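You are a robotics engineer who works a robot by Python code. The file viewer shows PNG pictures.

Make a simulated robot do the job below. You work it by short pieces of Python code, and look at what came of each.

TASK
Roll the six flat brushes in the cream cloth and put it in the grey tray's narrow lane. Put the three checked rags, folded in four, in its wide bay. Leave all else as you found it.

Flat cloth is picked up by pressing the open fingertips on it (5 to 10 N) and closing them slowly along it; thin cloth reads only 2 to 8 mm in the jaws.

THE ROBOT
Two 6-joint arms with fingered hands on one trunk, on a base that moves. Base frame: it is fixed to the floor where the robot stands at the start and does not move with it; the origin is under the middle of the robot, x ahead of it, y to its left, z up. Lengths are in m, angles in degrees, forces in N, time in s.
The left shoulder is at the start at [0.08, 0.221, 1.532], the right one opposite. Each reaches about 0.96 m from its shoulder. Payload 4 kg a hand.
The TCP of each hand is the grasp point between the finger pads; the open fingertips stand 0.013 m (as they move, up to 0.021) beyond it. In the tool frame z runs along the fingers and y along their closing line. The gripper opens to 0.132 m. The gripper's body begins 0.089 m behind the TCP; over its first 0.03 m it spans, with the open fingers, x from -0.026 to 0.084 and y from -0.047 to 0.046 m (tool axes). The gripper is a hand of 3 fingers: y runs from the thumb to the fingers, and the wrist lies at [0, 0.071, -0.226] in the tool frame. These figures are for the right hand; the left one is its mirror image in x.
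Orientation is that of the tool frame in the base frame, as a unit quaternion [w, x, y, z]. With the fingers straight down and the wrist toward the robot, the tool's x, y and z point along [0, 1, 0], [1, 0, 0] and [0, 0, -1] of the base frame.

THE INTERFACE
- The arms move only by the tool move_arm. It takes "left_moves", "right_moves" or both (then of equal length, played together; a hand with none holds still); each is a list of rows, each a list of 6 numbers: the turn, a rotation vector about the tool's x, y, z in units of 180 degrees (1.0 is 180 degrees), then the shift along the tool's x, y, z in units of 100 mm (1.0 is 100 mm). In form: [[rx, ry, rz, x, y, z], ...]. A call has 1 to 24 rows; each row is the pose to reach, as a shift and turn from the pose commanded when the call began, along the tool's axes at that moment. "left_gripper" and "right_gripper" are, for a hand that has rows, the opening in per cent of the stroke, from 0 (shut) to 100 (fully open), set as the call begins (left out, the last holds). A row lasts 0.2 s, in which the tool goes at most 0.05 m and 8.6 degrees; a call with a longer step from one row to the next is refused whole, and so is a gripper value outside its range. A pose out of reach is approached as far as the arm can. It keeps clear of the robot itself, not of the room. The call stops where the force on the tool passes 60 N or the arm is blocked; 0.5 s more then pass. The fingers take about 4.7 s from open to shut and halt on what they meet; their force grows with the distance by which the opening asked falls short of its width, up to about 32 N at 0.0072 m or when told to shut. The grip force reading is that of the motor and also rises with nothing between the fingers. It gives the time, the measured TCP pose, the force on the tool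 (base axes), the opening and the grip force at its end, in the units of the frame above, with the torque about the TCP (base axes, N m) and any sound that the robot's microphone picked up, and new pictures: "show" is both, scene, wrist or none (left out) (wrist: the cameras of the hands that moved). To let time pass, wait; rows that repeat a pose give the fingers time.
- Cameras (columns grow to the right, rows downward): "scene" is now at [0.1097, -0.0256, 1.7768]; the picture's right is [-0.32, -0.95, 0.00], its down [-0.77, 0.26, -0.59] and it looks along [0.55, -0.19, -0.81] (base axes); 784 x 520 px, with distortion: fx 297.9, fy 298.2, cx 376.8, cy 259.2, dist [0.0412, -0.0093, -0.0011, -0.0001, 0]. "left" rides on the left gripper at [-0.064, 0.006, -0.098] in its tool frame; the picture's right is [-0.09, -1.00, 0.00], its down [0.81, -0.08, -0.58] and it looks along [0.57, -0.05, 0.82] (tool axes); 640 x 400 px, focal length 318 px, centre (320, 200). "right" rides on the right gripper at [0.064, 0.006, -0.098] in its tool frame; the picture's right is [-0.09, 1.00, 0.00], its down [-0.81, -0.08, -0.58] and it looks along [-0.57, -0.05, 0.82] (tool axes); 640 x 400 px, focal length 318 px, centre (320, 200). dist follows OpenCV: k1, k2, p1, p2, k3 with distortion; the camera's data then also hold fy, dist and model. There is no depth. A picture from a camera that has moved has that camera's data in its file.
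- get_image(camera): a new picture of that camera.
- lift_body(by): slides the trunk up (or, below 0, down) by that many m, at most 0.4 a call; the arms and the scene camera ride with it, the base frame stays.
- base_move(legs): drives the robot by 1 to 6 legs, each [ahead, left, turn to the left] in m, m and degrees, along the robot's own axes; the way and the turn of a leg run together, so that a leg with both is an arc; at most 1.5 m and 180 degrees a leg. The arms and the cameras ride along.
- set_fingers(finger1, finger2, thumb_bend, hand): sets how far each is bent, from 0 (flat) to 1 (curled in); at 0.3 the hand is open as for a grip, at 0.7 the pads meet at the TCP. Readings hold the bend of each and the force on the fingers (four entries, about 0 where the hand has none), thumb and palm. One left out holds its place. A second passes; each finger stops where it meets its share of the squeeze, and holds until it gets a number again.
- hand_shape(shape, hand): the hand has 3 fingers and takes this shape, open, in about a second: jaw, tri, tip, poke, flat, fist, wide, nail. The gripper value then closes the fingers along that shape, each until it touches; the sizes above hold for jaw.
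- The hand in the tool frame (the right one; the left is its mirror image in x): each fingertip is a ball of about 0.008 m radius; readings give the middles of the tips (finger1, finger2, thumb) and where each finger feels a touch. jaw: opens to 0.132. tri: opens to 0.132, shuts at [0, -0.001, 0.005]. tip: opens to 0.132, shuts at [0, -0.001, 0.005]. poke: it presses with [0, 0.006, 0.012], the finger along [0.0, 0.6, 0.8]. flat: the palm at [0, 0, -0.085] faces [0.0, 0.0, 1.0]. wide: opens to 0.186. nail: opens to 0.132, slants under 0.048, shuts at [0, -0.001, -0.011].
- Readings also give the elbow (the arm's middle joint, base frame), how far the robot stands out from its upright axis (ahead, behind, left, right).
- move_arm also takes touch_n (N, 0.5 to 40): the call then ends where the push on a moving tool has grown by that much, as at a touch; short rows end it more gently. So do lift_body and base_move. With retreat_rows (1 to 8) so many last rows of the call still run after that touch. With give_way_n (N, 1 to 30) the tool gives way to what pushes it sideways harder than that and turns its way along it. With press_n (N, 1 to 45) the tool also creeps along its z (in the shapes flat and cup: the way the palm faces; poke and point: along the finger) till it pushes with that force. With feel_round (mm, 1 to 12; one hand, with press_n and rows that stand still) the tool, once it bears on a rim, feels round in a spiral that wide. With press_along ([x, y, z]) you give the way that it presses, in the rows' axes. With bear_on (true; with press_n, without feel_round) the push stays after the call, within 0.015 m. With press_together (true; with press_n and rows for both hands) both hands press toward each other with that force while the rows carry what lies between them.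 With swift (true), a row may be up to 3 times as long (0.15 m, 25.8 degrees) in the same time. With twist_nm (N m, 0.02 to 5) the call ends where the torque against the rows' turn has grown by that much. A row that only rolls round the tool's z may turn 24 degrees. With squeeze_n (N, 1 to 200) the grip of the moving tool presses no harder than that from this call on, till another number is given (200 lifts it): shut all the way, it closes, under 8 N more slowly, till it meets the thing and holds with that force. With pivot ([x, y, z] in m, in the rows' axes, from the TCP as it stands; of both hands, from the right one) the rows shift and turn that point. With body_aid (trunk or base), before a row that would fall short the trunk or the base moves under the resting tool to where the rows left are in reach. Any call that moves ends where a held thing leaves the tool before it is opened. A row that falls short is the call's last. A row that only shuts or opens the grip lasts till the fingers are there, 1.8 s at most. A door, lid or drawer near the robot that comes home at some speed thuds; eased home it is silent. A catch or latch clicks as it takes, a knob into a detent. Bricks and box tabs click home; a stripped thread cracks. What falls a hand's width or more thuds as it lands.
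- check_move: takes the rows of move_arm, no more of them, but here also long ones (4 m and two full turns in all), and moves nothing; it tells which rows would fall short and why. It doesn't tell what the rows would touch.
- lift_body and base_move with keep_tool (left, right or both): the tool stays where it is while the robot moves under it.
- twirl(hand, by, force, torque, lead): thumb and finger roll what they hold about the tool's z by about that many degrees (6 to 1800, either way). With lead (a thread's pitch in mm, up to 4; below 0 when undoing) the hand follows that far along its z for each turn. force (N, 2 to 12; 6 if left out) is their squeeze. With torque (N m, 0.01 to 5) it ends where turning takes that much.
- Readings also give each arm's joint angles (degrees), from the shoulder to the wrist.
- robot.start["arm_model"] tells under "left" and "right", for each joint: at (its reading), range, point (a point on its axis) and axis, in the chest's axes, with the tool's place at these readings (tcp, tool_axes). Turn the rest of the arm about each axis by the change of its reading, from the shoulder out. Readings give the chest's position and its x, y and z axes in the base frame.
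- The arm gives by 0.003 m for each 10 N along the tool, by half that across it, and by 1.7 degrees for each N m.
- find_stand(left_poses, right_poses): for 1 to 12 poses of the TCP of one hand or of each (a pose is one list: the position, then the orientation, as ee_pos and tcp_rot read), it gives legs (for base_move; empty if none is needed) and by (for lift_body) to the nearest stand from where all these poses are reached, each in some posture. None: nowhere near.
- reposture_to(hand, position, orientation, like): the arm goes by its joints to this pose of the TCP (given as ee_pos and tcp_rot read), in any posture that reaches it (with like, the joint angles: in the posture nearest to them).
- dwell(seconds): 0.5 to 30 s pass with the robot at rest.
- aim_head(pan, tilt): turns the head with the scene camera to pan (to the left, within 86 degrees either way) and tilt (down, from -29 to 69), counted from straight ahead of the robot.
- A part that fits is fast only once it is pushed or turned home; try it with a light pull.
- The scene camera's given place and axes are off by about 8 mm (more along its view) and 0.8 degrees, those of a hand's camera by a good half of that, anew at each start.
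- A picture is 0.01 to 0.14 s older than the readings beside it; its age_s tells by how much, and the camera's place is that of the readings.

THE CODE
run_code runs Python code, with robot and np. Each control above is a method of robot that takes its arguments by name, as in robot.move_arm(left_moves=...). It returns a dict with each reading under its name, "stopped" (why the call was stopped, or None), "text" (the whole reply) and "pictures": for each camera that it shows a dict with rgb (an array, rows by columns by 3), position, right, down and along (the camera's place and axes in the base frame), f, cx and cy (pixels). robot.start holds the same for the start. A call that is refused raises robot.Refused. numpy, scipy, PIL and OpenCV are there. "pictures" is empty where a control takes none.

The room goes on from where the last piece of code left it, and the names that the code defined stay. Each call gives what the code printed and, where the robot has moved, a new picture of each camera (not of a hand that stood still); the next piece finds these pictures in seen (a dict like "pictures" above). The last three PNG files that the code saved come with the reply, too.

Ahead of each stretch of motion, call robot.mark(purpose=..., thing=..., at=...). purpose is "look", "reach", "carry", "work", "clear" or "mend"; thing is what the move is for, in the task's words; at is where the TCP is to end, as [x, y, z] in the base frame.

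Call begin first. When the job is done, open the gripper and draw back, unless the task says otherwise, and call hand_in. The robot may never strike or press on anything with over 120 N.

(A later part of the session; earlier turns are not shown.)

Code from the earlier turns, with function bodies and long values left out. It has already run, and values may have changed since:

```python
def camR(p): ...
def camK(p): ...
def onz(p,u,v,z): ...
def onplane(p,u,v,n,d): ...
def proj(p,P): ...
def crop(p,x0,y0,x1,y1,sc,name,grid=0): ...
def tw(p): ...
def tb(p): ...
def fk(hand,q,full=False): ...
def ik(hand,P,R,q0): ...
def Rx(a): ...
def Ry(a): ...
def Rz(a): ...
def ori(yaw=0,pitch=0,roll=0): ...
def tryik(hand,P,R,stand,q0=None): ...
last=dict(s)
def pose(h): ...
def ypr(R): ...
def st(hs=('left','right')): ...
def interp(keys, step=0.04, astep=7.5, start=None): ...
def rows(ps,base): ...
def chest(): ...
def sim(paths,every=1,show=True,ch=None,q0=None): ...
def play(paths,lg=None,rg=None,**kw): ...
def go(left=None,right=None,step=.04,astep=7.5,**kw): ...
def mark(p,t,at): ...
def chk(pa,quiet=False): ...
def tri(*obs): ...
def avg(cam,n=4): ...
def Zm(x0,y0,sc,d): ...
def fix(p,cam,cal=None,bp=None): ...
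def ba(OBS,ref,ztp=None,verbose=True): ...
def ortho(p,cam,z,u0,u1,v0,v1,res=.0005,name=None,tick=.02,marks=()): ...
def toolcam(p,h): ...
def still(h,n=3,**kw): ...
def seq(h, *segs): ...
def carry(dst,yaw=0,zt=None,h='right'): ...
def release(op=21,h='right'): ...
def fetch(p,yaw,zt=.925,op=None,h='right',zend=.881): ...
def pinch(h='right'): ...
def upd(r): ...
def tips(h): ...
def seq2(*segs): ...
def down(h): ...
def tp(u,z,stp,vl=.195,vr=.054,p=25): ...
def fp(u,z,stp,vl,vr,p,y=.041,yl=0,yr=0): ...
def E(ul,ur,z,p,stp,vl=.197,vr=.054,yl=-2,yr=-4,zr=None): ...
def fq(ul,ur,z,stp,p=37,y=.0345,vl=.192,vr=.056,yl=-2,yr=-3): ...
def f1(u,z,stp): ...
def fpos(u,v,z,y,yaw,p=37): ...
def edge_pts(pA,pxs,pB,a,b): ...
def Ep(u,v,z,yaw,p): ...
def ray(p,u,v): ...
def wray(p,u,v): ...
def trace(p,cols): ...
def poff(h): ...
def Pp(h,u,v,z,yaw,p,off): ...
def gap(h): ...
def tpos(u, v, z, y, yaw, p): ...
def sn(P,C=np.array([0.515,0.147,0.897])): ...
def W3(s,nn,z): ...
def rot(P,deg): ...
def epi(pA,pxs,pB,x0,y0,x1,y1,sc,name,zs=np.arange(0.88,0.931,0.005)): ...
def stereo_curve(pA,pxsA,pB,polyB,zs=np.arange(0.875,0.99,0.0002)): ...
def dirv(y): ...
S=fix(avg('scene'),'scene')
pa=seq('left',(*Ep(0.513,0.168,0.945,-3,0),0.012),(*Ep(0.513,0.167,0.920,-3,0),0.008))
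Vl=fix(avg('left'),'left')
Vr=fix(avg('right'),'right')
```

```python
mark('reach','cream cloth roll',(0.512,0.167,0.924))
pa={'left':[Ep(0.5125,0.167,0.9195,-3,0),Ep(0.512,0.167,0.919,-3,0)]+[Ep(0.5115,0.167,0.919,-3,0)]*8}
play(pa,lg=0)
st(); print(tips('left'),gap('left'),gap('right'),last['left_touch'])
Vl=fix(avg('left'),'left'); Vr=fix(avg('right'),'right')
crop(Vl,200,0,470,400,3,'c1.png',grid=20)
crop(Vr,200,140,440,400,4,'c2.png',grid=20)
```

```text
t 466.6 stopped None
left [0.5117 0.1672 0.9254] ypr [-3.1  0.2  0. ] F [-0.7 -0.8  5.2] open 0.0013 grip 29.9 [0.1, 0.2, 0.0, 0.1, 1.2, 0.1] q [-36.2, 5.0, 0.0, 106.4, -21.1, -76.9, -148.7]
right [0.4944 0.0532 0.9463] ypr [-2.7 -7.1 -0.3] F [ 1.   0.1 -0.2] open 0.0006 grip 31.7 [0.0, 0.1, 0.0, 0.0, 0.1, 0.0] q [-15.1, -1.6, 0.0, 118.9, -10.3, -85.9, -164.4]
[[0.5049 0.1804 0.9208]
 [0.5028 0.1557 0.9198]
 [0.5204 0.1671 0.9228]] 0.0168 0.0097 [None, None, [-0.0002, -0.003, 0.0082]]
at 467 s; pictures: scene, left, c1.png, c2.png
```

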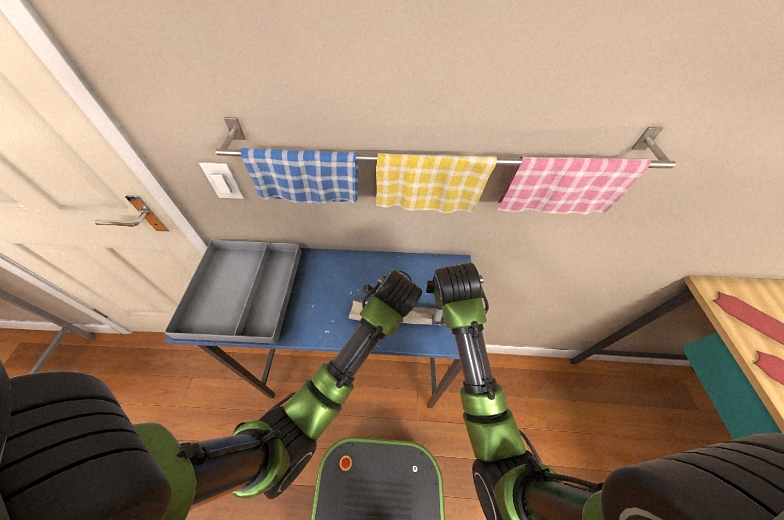

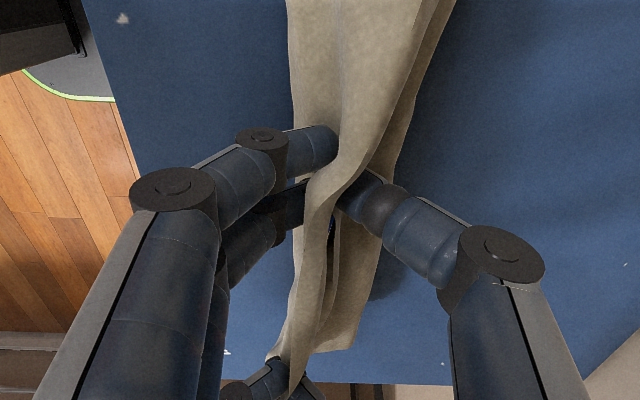

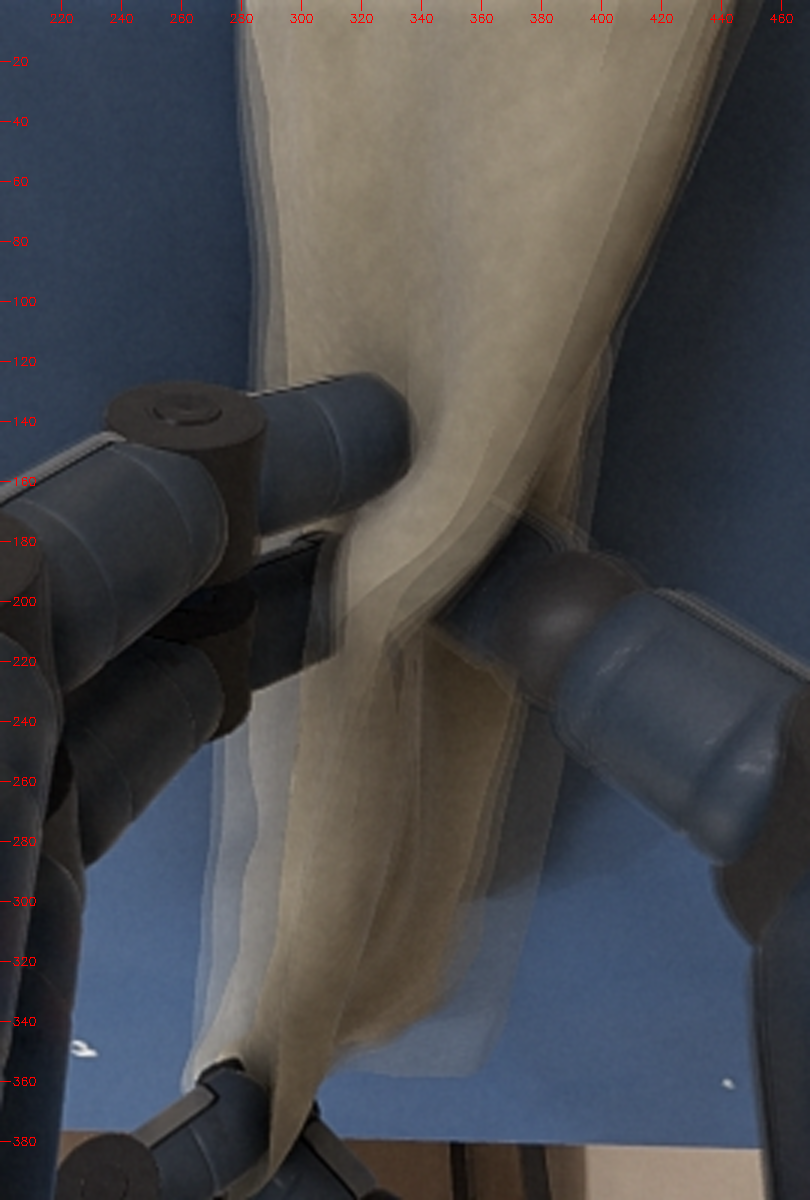

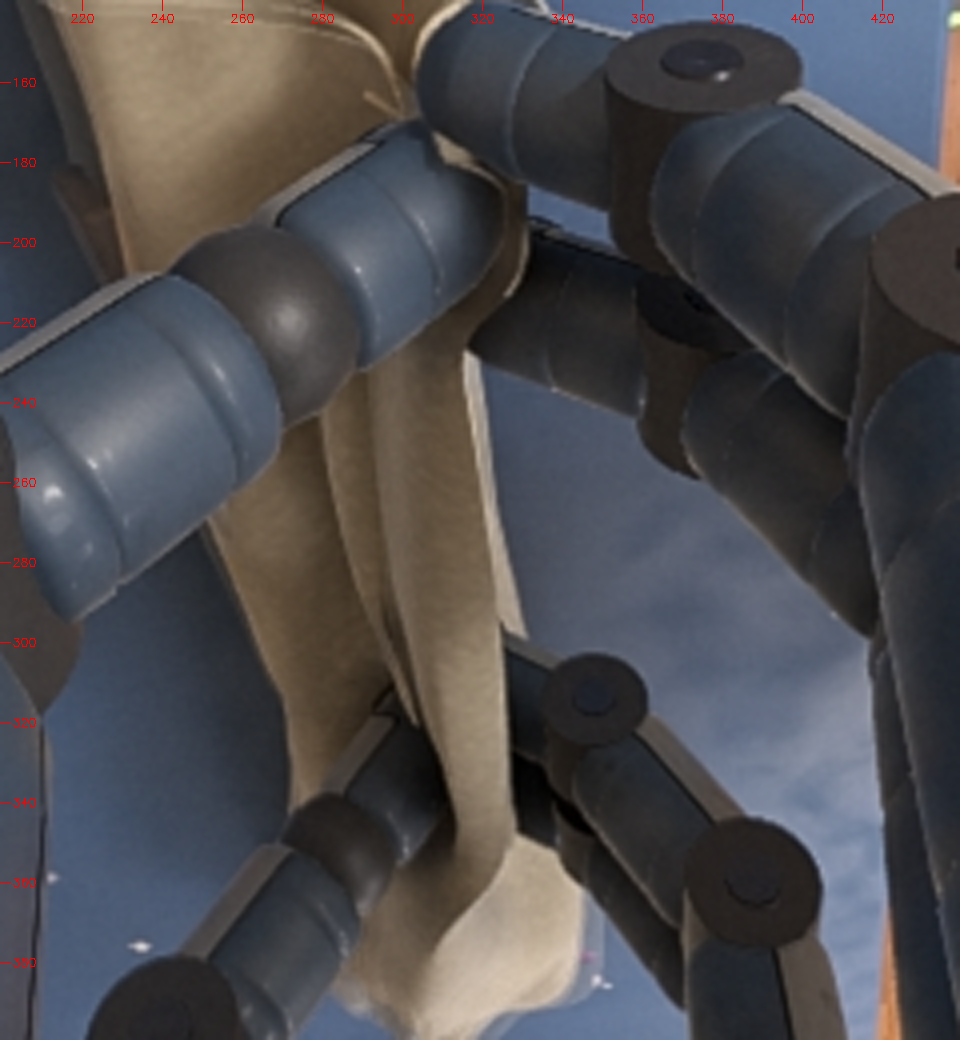

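```python
upd(robot.dwell(seconds=0.5))
st(); print(tips('left'),gap('left'),gap('right'),last['left_touch'],last['left_mean force'],last['right_mean force'])
Vl=fix(avg('left'),'left'); Vr=fix(avg('right'),'right'); S=fix(avg('scene'),'scene')
crop(Vl,200,0,470,400,3,'c1.png',grid=20)
crop(Vr,150,60,440,400,3.5,'c2.png',grid=20)
crop(S,335,285,470,345,9,'c3.png',grid=10)
```

```text
t 467.8 stopped None
left [0.5119 0.1672 0.9239] ypr [-3.1  0.2  0. ] F [-0.7 -1.2  0.1] open 0.0006 grip 32.6 [0.1, 0.1, 0.1, 0.1, 0.1, 0.0] q [-36.2, 5.0, 0.0, 106.3, -21.2, -76.7, -148.6]
right [0.4946 0.0532 0.9461] ypr [-2.7 -7.1 -0.3] F [ 0.6  0.4 -0.3] open 0.0006 grip 32.1 [0.0, 0.1, 0.0, 0.1, 0.0, 0.0] q [-15.1, -1.6, 0.0, 119.0, -10.3, -85.9, -164.4]
[[0.5063 0.1799 0.9202]
 [0.5049 0.1558 0.9191]
 [0.5161 0.1671 0.9229]] 0.011 0.0097 None [-0.94, -0.67, -0.12] [0.79, 0.01, -0.35]
at 468 s; pictures: scene, c1.png, c2.png, c3.png
```

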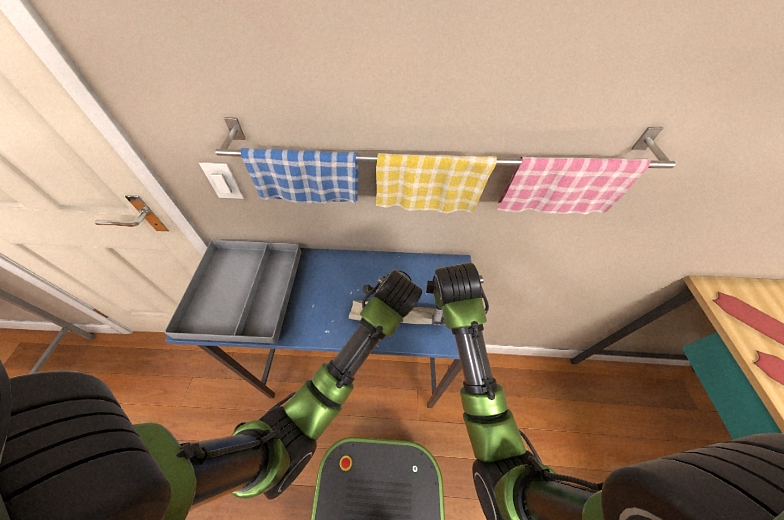

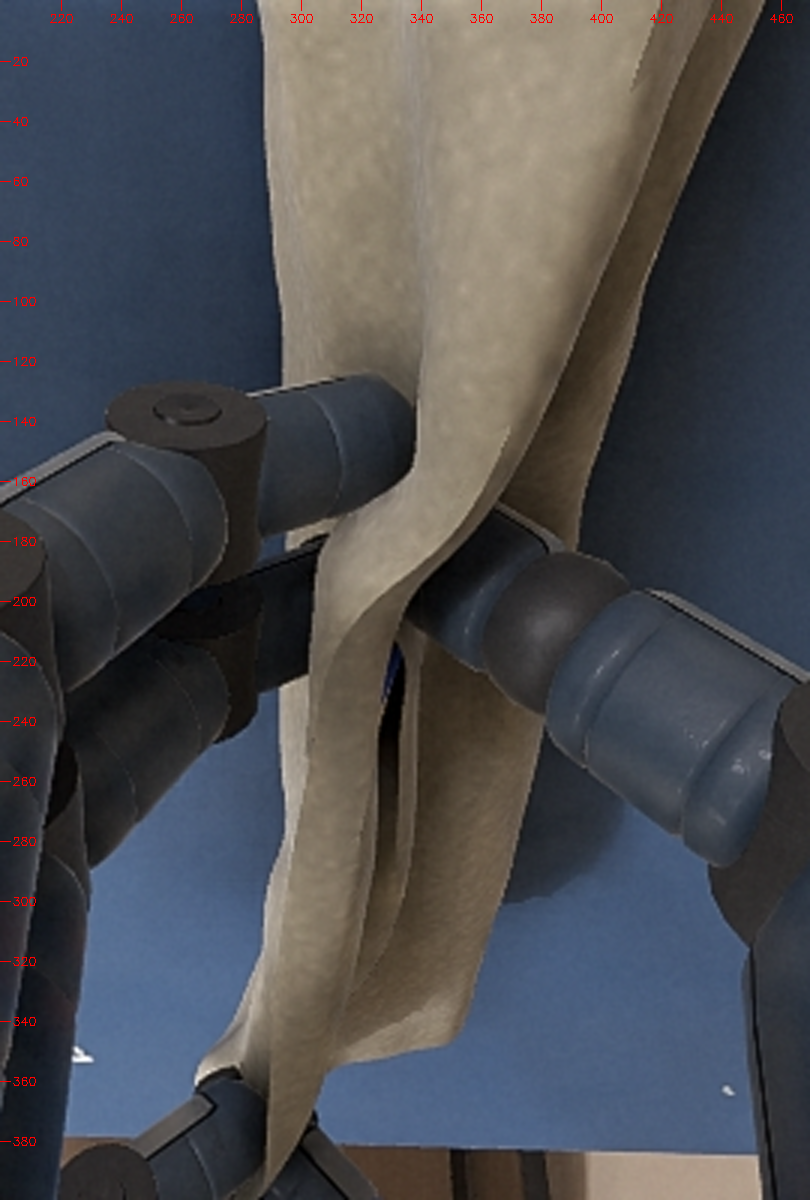

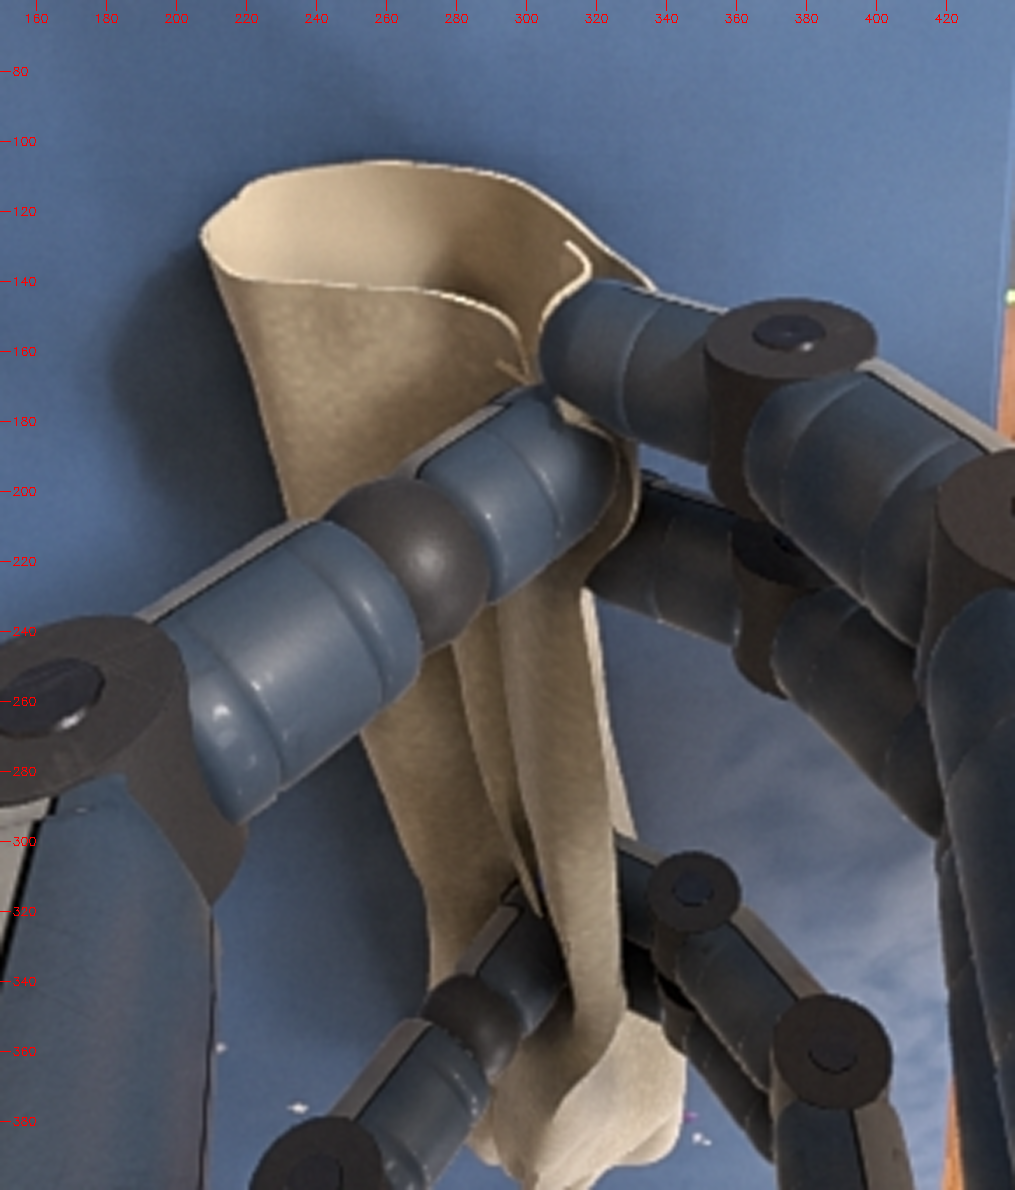

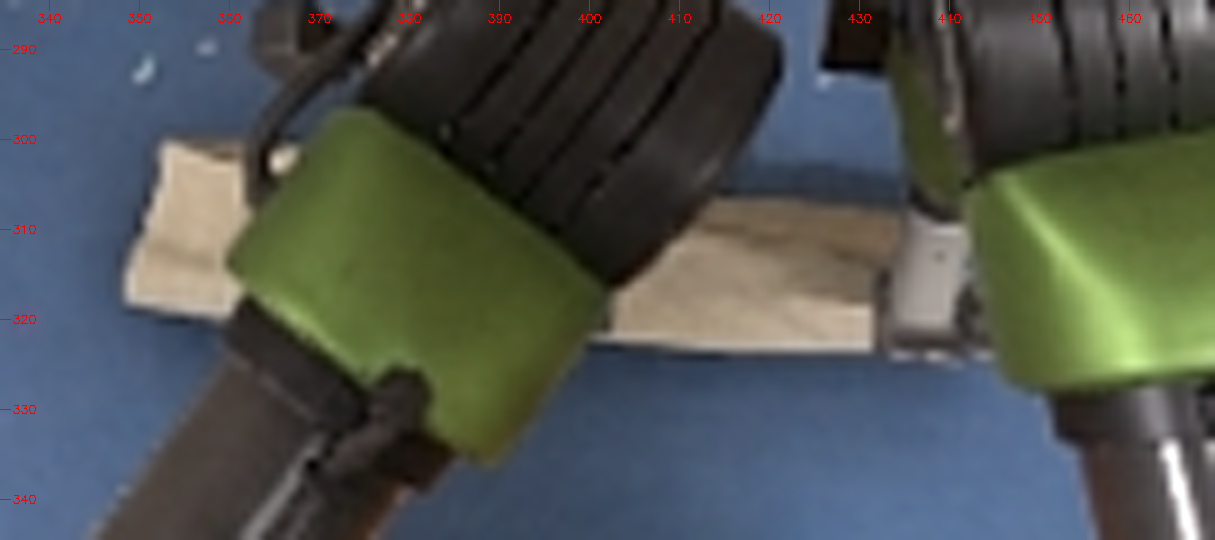

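```python
Vl=fix(avg('left',8),'left'); Vr=fix(avg('right',8),'right')
def bright(p,g=0.6):
    q=dict(p); q['rgb']=(255*(p['rgb']/255.)**g).astype(np.uint8); return q
crop(bright(Vl),290,140,400,340,6,'c1.png',grid=10)
crop(bright(Vr),260,230,360,400,7,'c2.png',grid=10)
T=tips('left')
for p in (Vl,Vr): print([np.round(np.ravel(proj(p,tb(t))),1).tolist() for t in T])
```

```text
[[317.7, 135.4], [311.7, 190.0], [342.5, 171.6]]
[[322.0, 331.8], [319.0, 308.2], [305.2, 327.2]]
at 468 s; pictures: c1.png, c2.png
```

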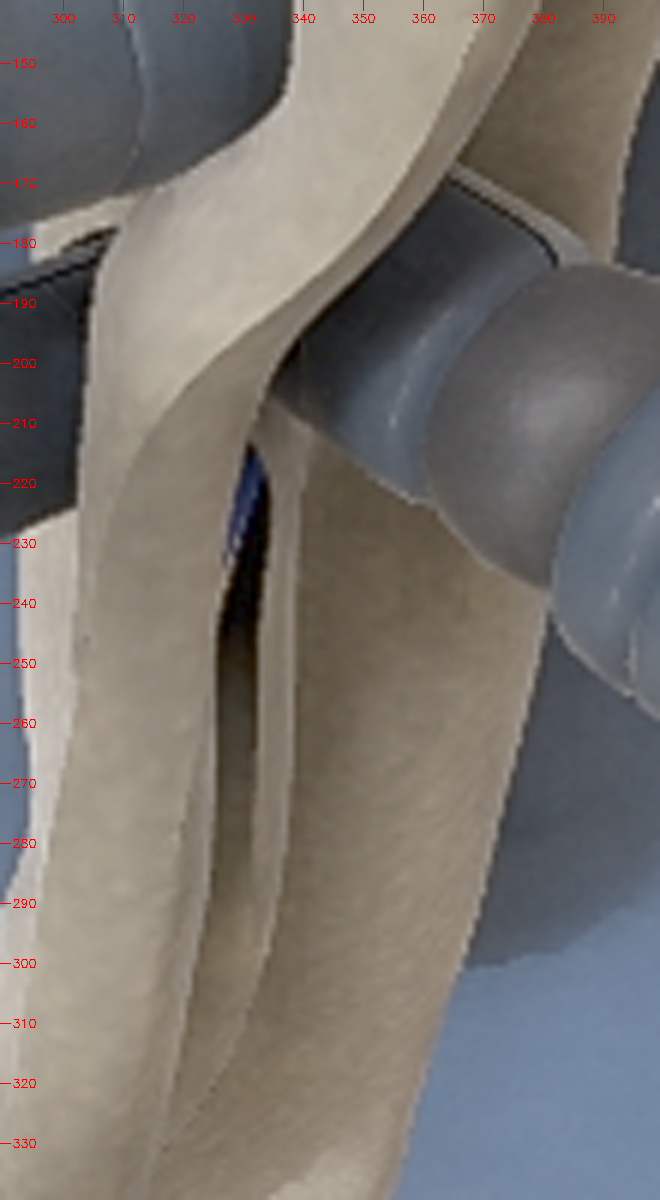

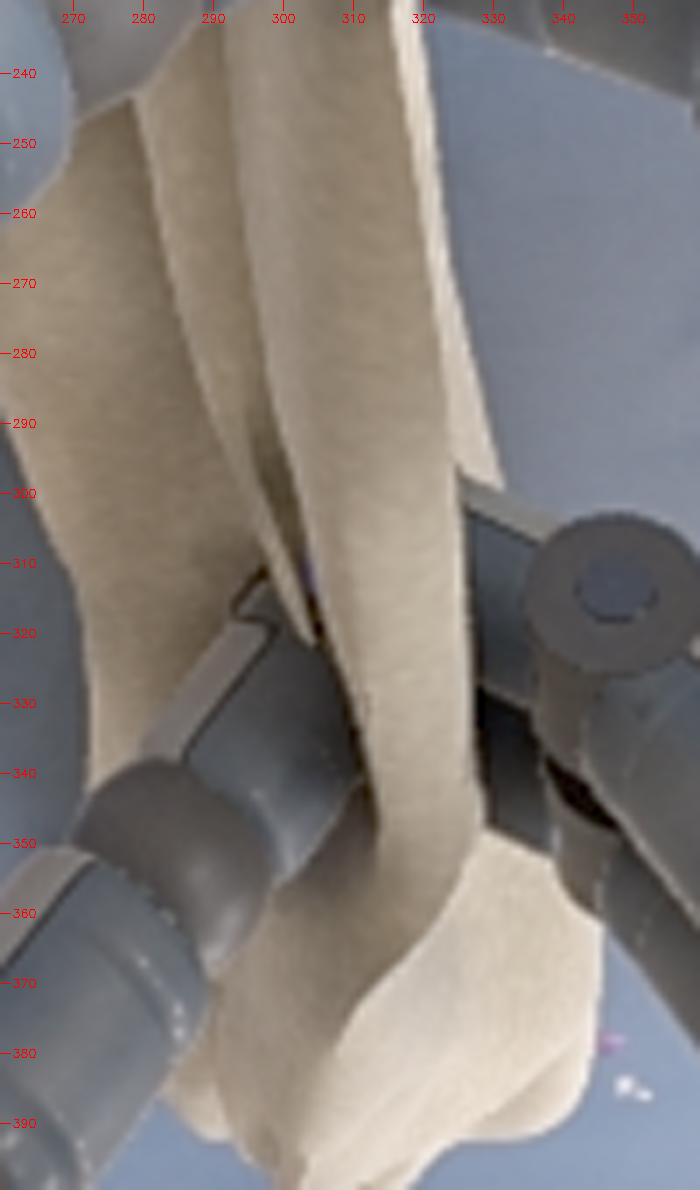

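```python
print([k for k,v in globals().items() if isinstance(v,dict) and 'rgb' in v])
print(robot.start.keys())
p0=robot.start['pictures']['scene']
ortho(p0,'scene',0.88,0.40,0.78,-0.10,0.50,0.0005,'c1.png')
```

```text
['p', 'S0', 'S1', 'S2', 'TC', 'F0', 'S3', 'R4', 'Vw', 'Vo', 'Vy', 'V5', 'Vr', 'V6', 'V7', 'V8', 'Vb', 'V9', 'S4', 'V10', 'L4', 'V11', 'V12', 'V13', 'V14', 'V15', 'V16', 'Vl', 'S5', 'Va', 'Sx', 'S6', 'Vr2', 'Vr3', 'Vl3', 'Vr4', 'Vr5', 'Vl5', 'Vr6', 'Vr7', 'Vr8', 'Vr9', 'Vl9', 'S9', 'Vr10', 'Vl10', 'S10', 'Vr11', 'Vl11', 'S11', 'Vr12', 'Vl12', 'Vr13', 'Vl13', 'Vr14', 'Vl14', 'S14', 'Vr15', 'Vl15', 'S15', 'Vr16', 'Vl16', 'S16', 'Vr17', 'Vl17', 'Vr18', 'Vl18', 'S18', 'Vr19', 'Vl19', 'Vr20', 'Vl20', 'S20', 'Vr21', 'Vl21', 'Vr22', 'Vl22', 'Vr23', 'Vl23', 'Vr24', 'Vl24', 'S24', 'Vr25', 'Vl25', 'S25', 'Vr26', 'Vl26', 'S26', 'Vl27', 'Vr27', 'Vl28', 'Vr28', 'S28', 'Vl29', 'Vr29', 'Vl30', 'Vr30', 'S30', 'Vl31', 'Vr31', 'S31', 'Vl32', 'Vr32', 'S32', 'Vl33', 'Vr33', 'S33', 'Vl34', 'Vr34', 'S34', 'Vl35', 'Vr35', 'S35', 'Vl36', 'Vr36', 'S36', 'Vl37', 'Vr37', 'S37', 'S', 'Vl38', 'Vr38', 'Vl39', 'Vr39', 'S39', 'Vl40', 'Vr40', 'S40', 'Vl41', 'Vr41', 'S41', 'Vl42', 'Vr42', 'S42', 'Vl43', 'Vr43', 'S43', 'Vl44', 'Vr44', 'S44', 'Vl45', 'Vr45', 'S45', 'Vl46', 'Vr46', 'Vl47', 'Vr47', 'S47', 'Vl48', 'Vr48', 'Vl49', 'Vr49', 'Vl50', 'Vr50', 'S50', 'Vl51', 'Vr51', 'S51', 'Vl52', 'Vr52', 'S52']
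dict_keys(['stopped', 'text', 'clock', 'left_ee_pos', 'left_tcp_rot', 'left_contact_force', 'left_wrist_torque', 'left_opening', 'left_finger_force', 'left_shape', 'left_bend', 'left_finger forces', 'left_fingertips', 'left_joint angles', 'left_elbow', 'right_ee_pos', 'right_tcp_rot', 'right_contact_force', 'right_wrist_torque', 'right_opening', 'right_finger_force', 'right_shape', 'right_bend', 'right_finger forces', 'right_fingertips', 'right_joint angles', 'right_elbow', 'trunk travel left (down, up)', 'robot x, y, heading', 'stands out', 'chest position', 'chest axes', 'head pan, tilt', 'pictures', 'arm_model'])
at 468 s; pictures: c1.png
```

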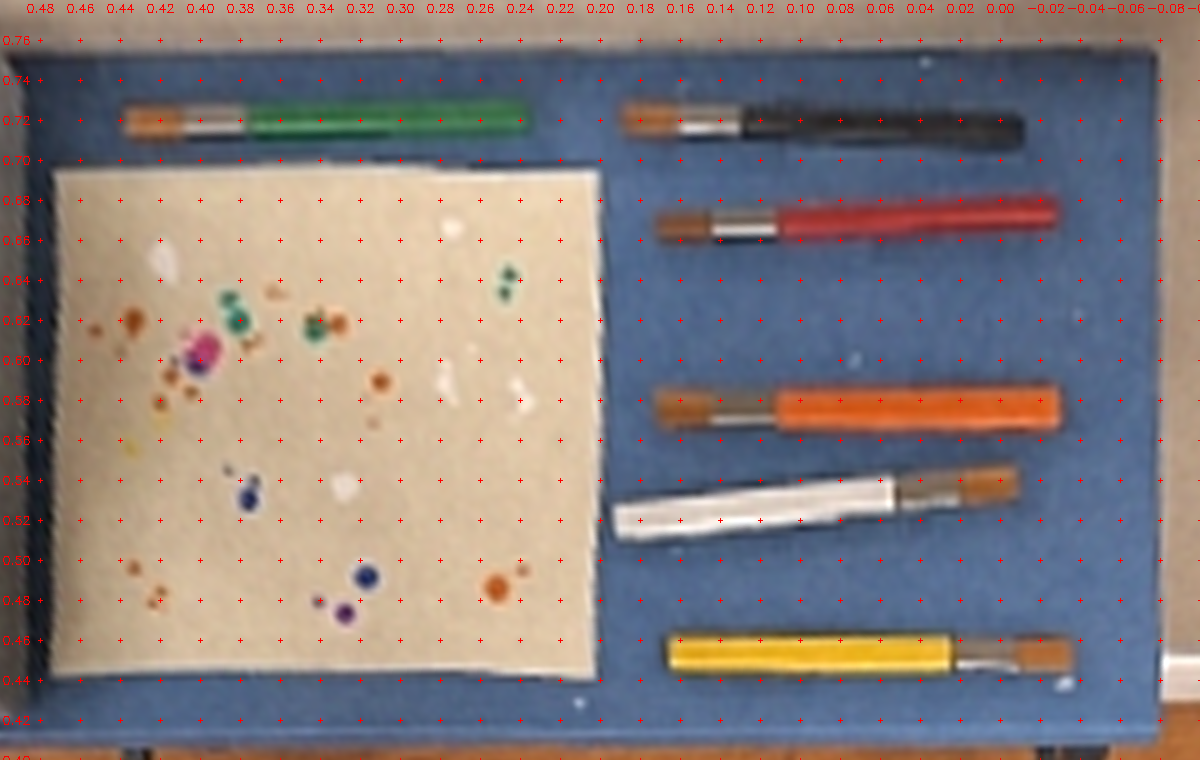

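```python
mark('carry','cream cloth roll',(0.514,0.167,0.944))
Vl53,Vr53=Vl,Vr
pa=seq('left',(*Ep(0.515,0.167,0.939,-3,0),0.005))
pa['left']+= [pa['left'][-1]]*3
play(pa)
st(); print(tips('left'),gap('left'),gap('right'),last.get('left_mean force'))
Vl=fix(avg('left',6),'left'); Vr=fix(avg('right',6),'right')
crop(bright(Vl,0.75),200,0,470,400,3,'c1.png',grid=20)
crop(bright(Vr,0.75),150,60,440,400,3.5,'c2.png',grid=20)
```

```text
t 469.6 stopped None
left [0.5146 0.167  0.9437] ypr [-2.7 -0.3 -0. ] F [-0.4 -0.8 -1.5] open 0.0006 grip 32.2 [0.1, 0.0, 0.1, 0.1, 0.0, 0.0] q [-35.9, 6.4, 0.0, 108.0, -20.7, -80.1, -149.8]
right [0.4946 0.0532 0.9462] ypr [-2.7 -7.1 -0.3] F [ 0.8  0.3 -0.2] open 0.0006 grip 32.2 [0.0, 0.0, 0.0, 0.0, 0.0, 0.0] q [-15.1, -1.6, 0.0, 119.0, -10.3, -85.9, -164.4]
[[0.5089 0.1795 0.94  ]
 [0.5077 0.1555 0.9389]
 [0.5188 0.1669 0.9427]] 0.011 0.0097 [-0.56, -0.62, -1.69]
at 470 s; pictures: scene, left, c1.png, c2.png
```

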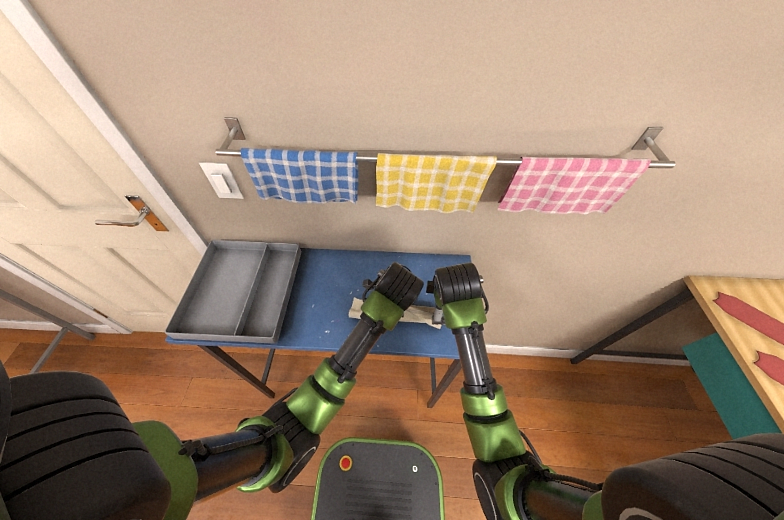

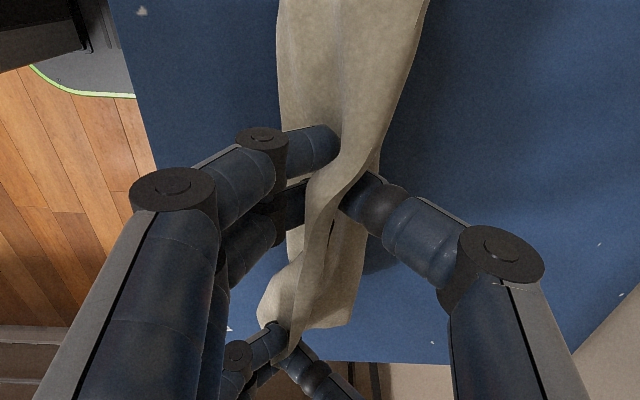

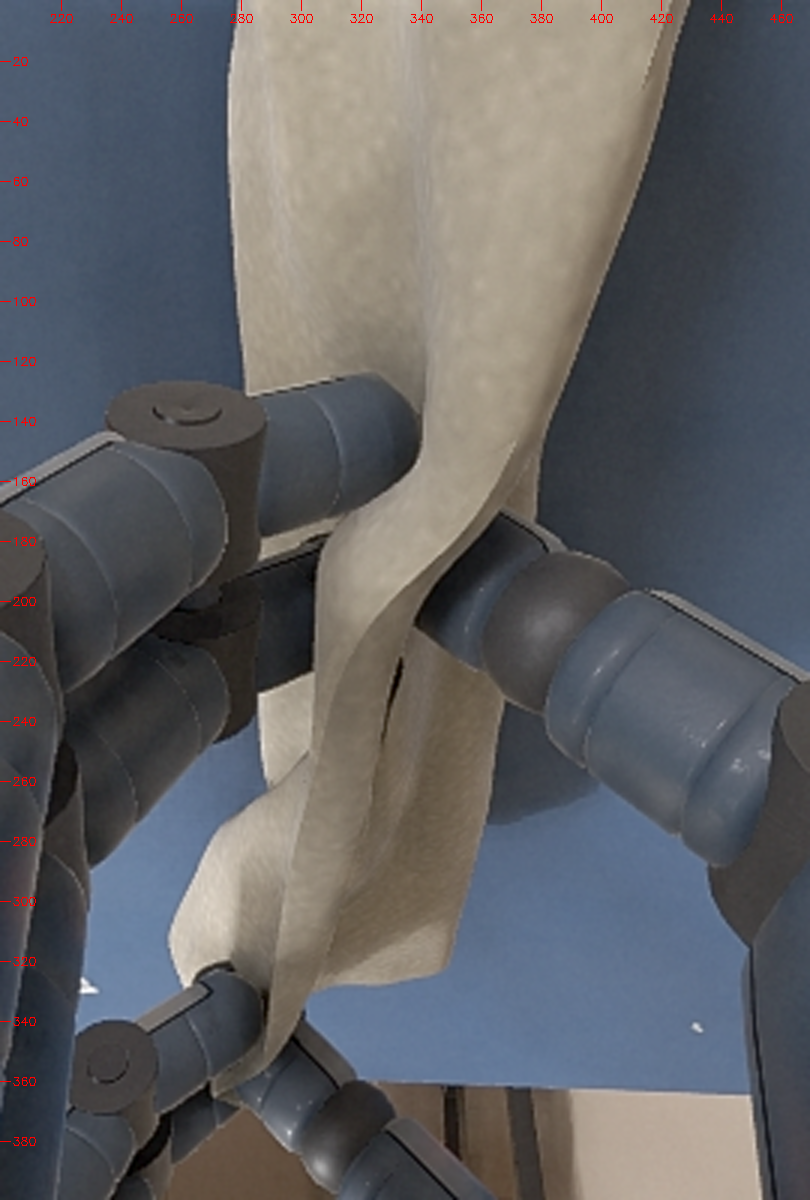

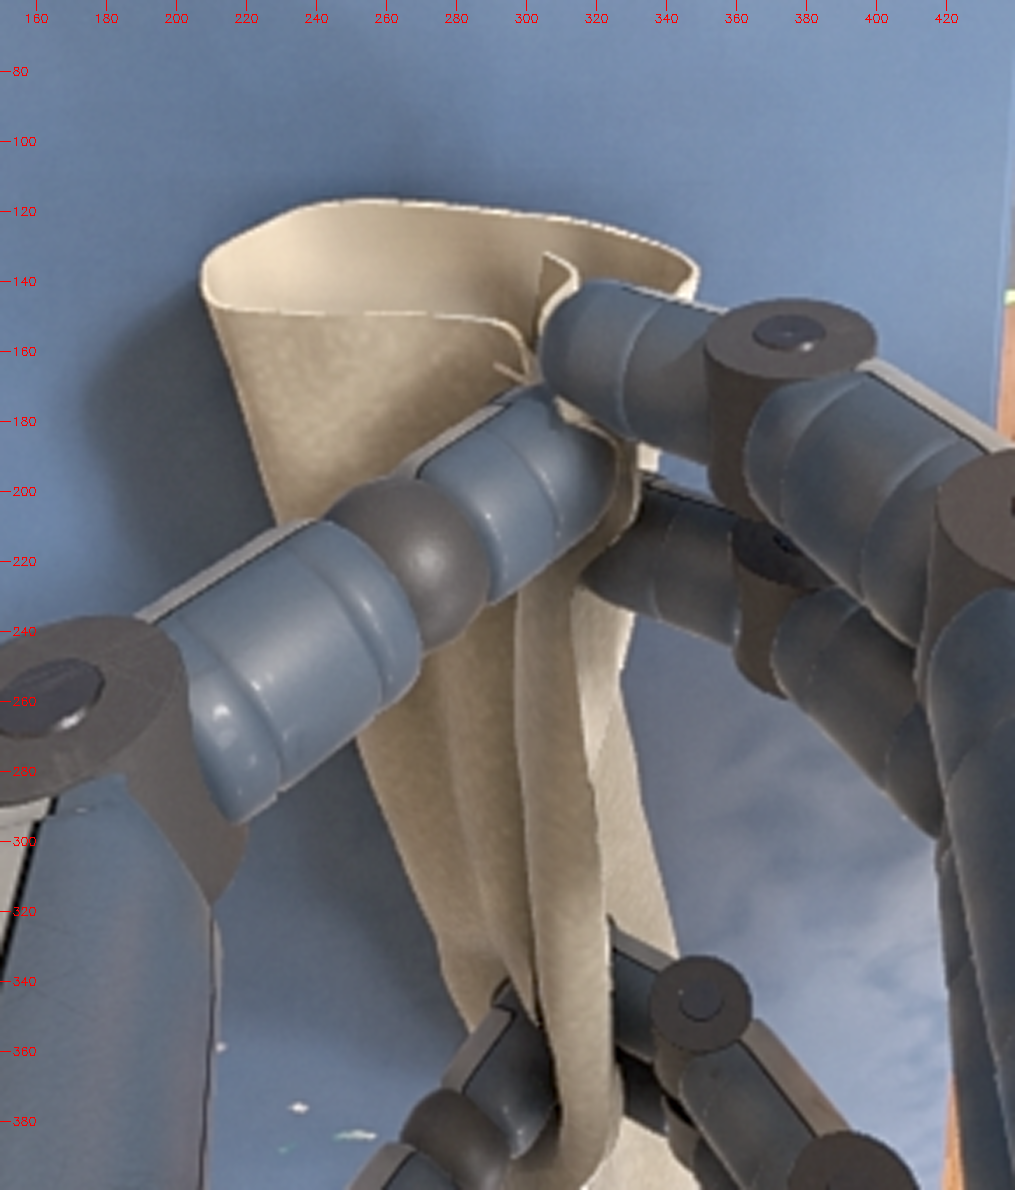

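```python
offR,cR=poff('right'); print(cR)
mark('clear','cream cloth roll',(0.50,0.02,1.0))
pa=seq('right',(*Pp('right',0.513,0.052,0.938,-3,0,offR),0.007))
chk(pa,True); play(pa)
pa={'right':[pa['right'][-1]]*4}
play(pa,rg=22)
pa=seq('right',(*Pp('right',0.514,0.047,0.962,-3,0,offR),0.008),(*Pp('right',0.510,0.02,0.985,-3,0,offR),0.02))
play(pa)
st(); print(gap('left'))
Vl=fix(avg('left',6),'left'); Vr=fix(avg('right',6),'right')
crop(bright(Vl,0.75),200,0,470,400,3,'c1.png',grid=20)
crop(bright(Vr,0.75),150,60,440,400,3.5,'c2.png',grid=20)
```

```text
[0.4944 0.0529 0.9439]
t 473.6 stopped None
left [0.5146 0.1667 0.9436] ypr [-2.7 -0.3 -0. ] F [-0.2 -0.6 -1.5] open 0.0006 grip 31.8 [0.0, 0.0, 0.1, 0.0, 0.1, 0.0] q [-35.9, 6.4, 0.0, 108.0, -20.7, -80.1, -149.8]
right [0.5099 0.02   0.9873] ypr [-2.9 -0.   0.2] F [-0.3 -0.2 -0.8] open 0.0285 grip 0.0 [0.0, 0.0, 0.1, 0.1, 0.0, 0.0] q [-9.8, -2.4, 0.0, 126.1, -8.1, -84.3, -169.1]
0.011
at 474 s; pictures: scene, right, c1.png, c2.png
```

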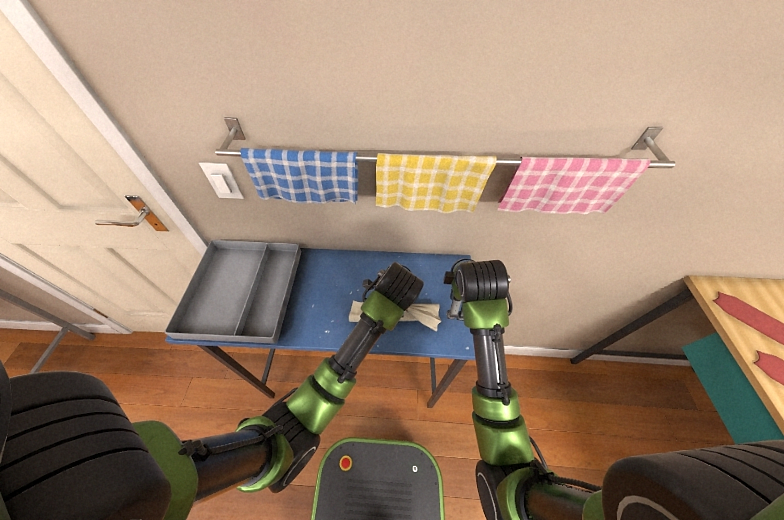

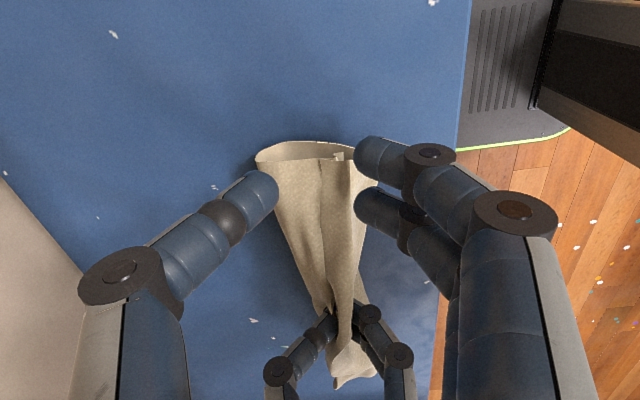

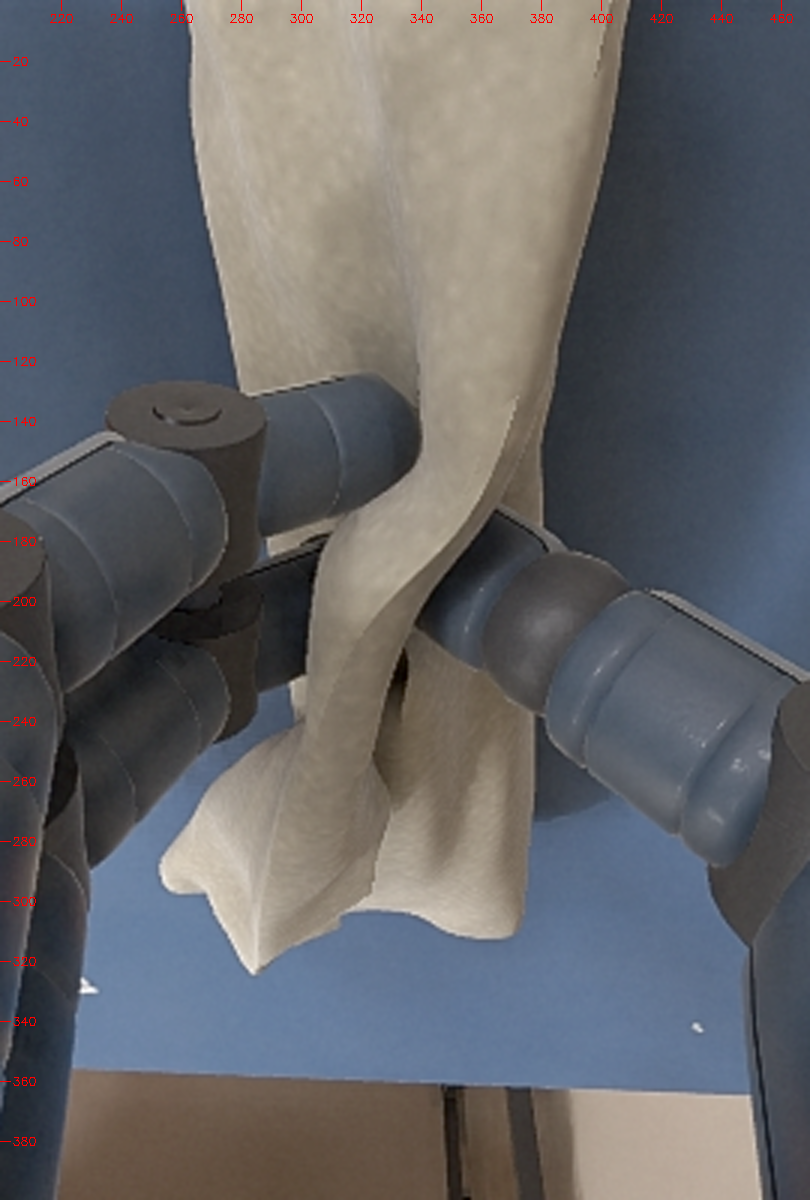

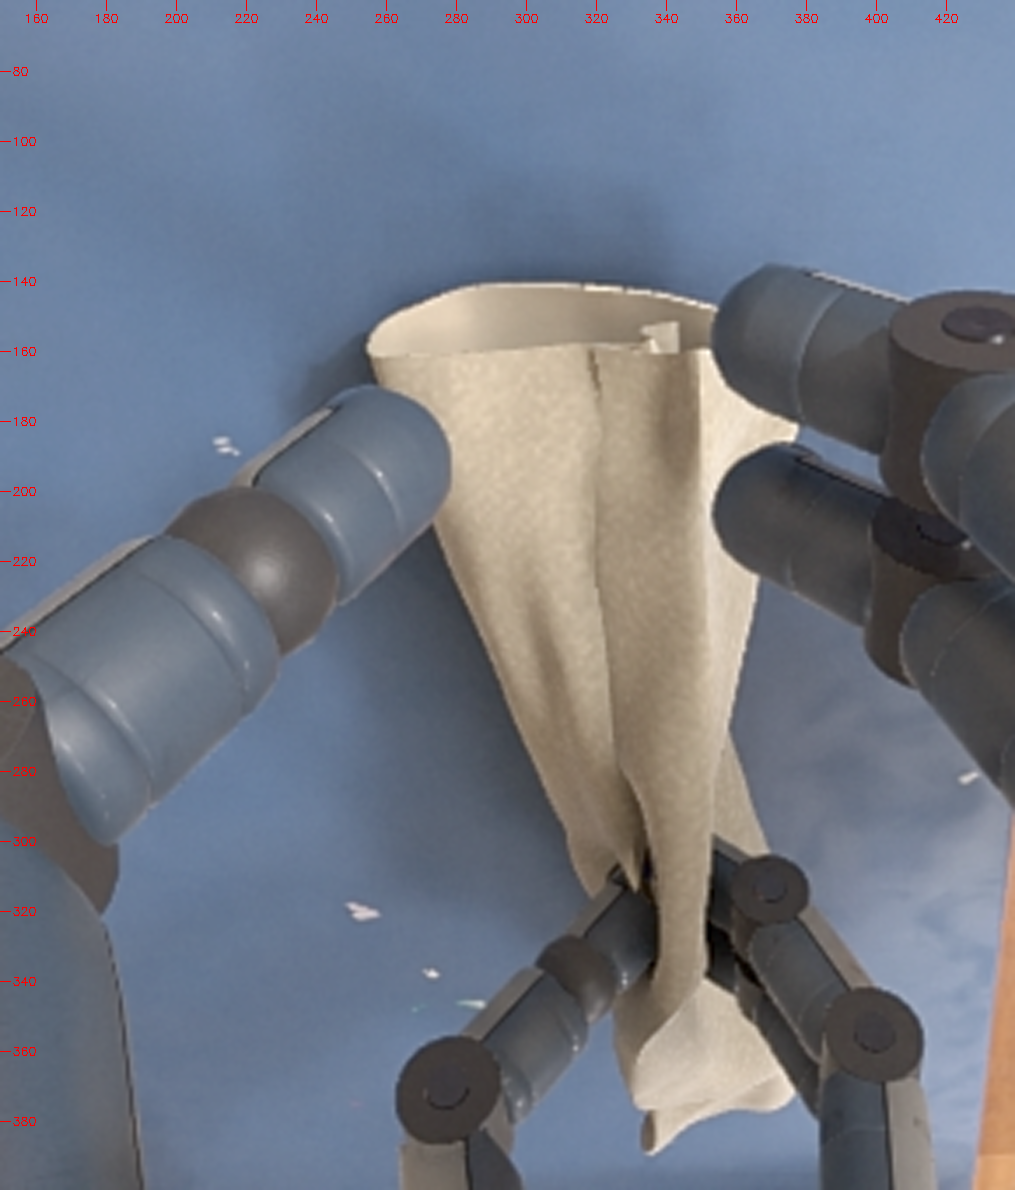

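```python
mark('carry','cream cloth roll',(0.52,0.17,0.975))
pa=seq('left',(*Ep(0.517,0.168,0.966,-2,0),0.005))
pa['left']+= [pa['left'][-1]]*3
play(pa)
st(); print(gap('left'),last.get('left_mean force'),last['left_wrist_torque'])
Vl=fix(avg('left',6),'left'); Vr=fix(avg('right',6),'right'); S=fix(avg('scene'),'scene')
crop(bright(Vl,0.75),200,0,470,400,3,'c1.png',grid=20)
crop(bright(Vr,0.75),150,60,440,400,3.5,'c2.png',grid=20)
crop(S,335,275,470,345,9,'c3.png',grid=10)
```

```text
t 475.5 stopped None
left [0.5168 0.1677 0.9716] ypr [-2.3  0.2  0. ] F [-0.4 -0.7 -1.8] open 0.0006 grip 32.1 [0.0, 0.0, 0.0, 0.1, 0.0, 0.1] q [-35.9, 7.9, 0.0, 111.0, -21.0, -84.1, -151.0]
right [0.51   0.0199 0.9874] ypr [-3.   0.1  0.1] F [-0.3 -0.2 -0.9] open 0.0285 grip 0.1 [0.0, 0.2, 0.1, 0.0, 0.0, 0.0] q [-9.8, -2.3, 0.0, 126.0, -8.2, -84.4, -169.2]
0.011 [-0.4, -0.54, -1.54] [0.07, -0.13, -0.01]
at 476 s; pictures: scene, left, c1.png, c2.png, c3.png
```

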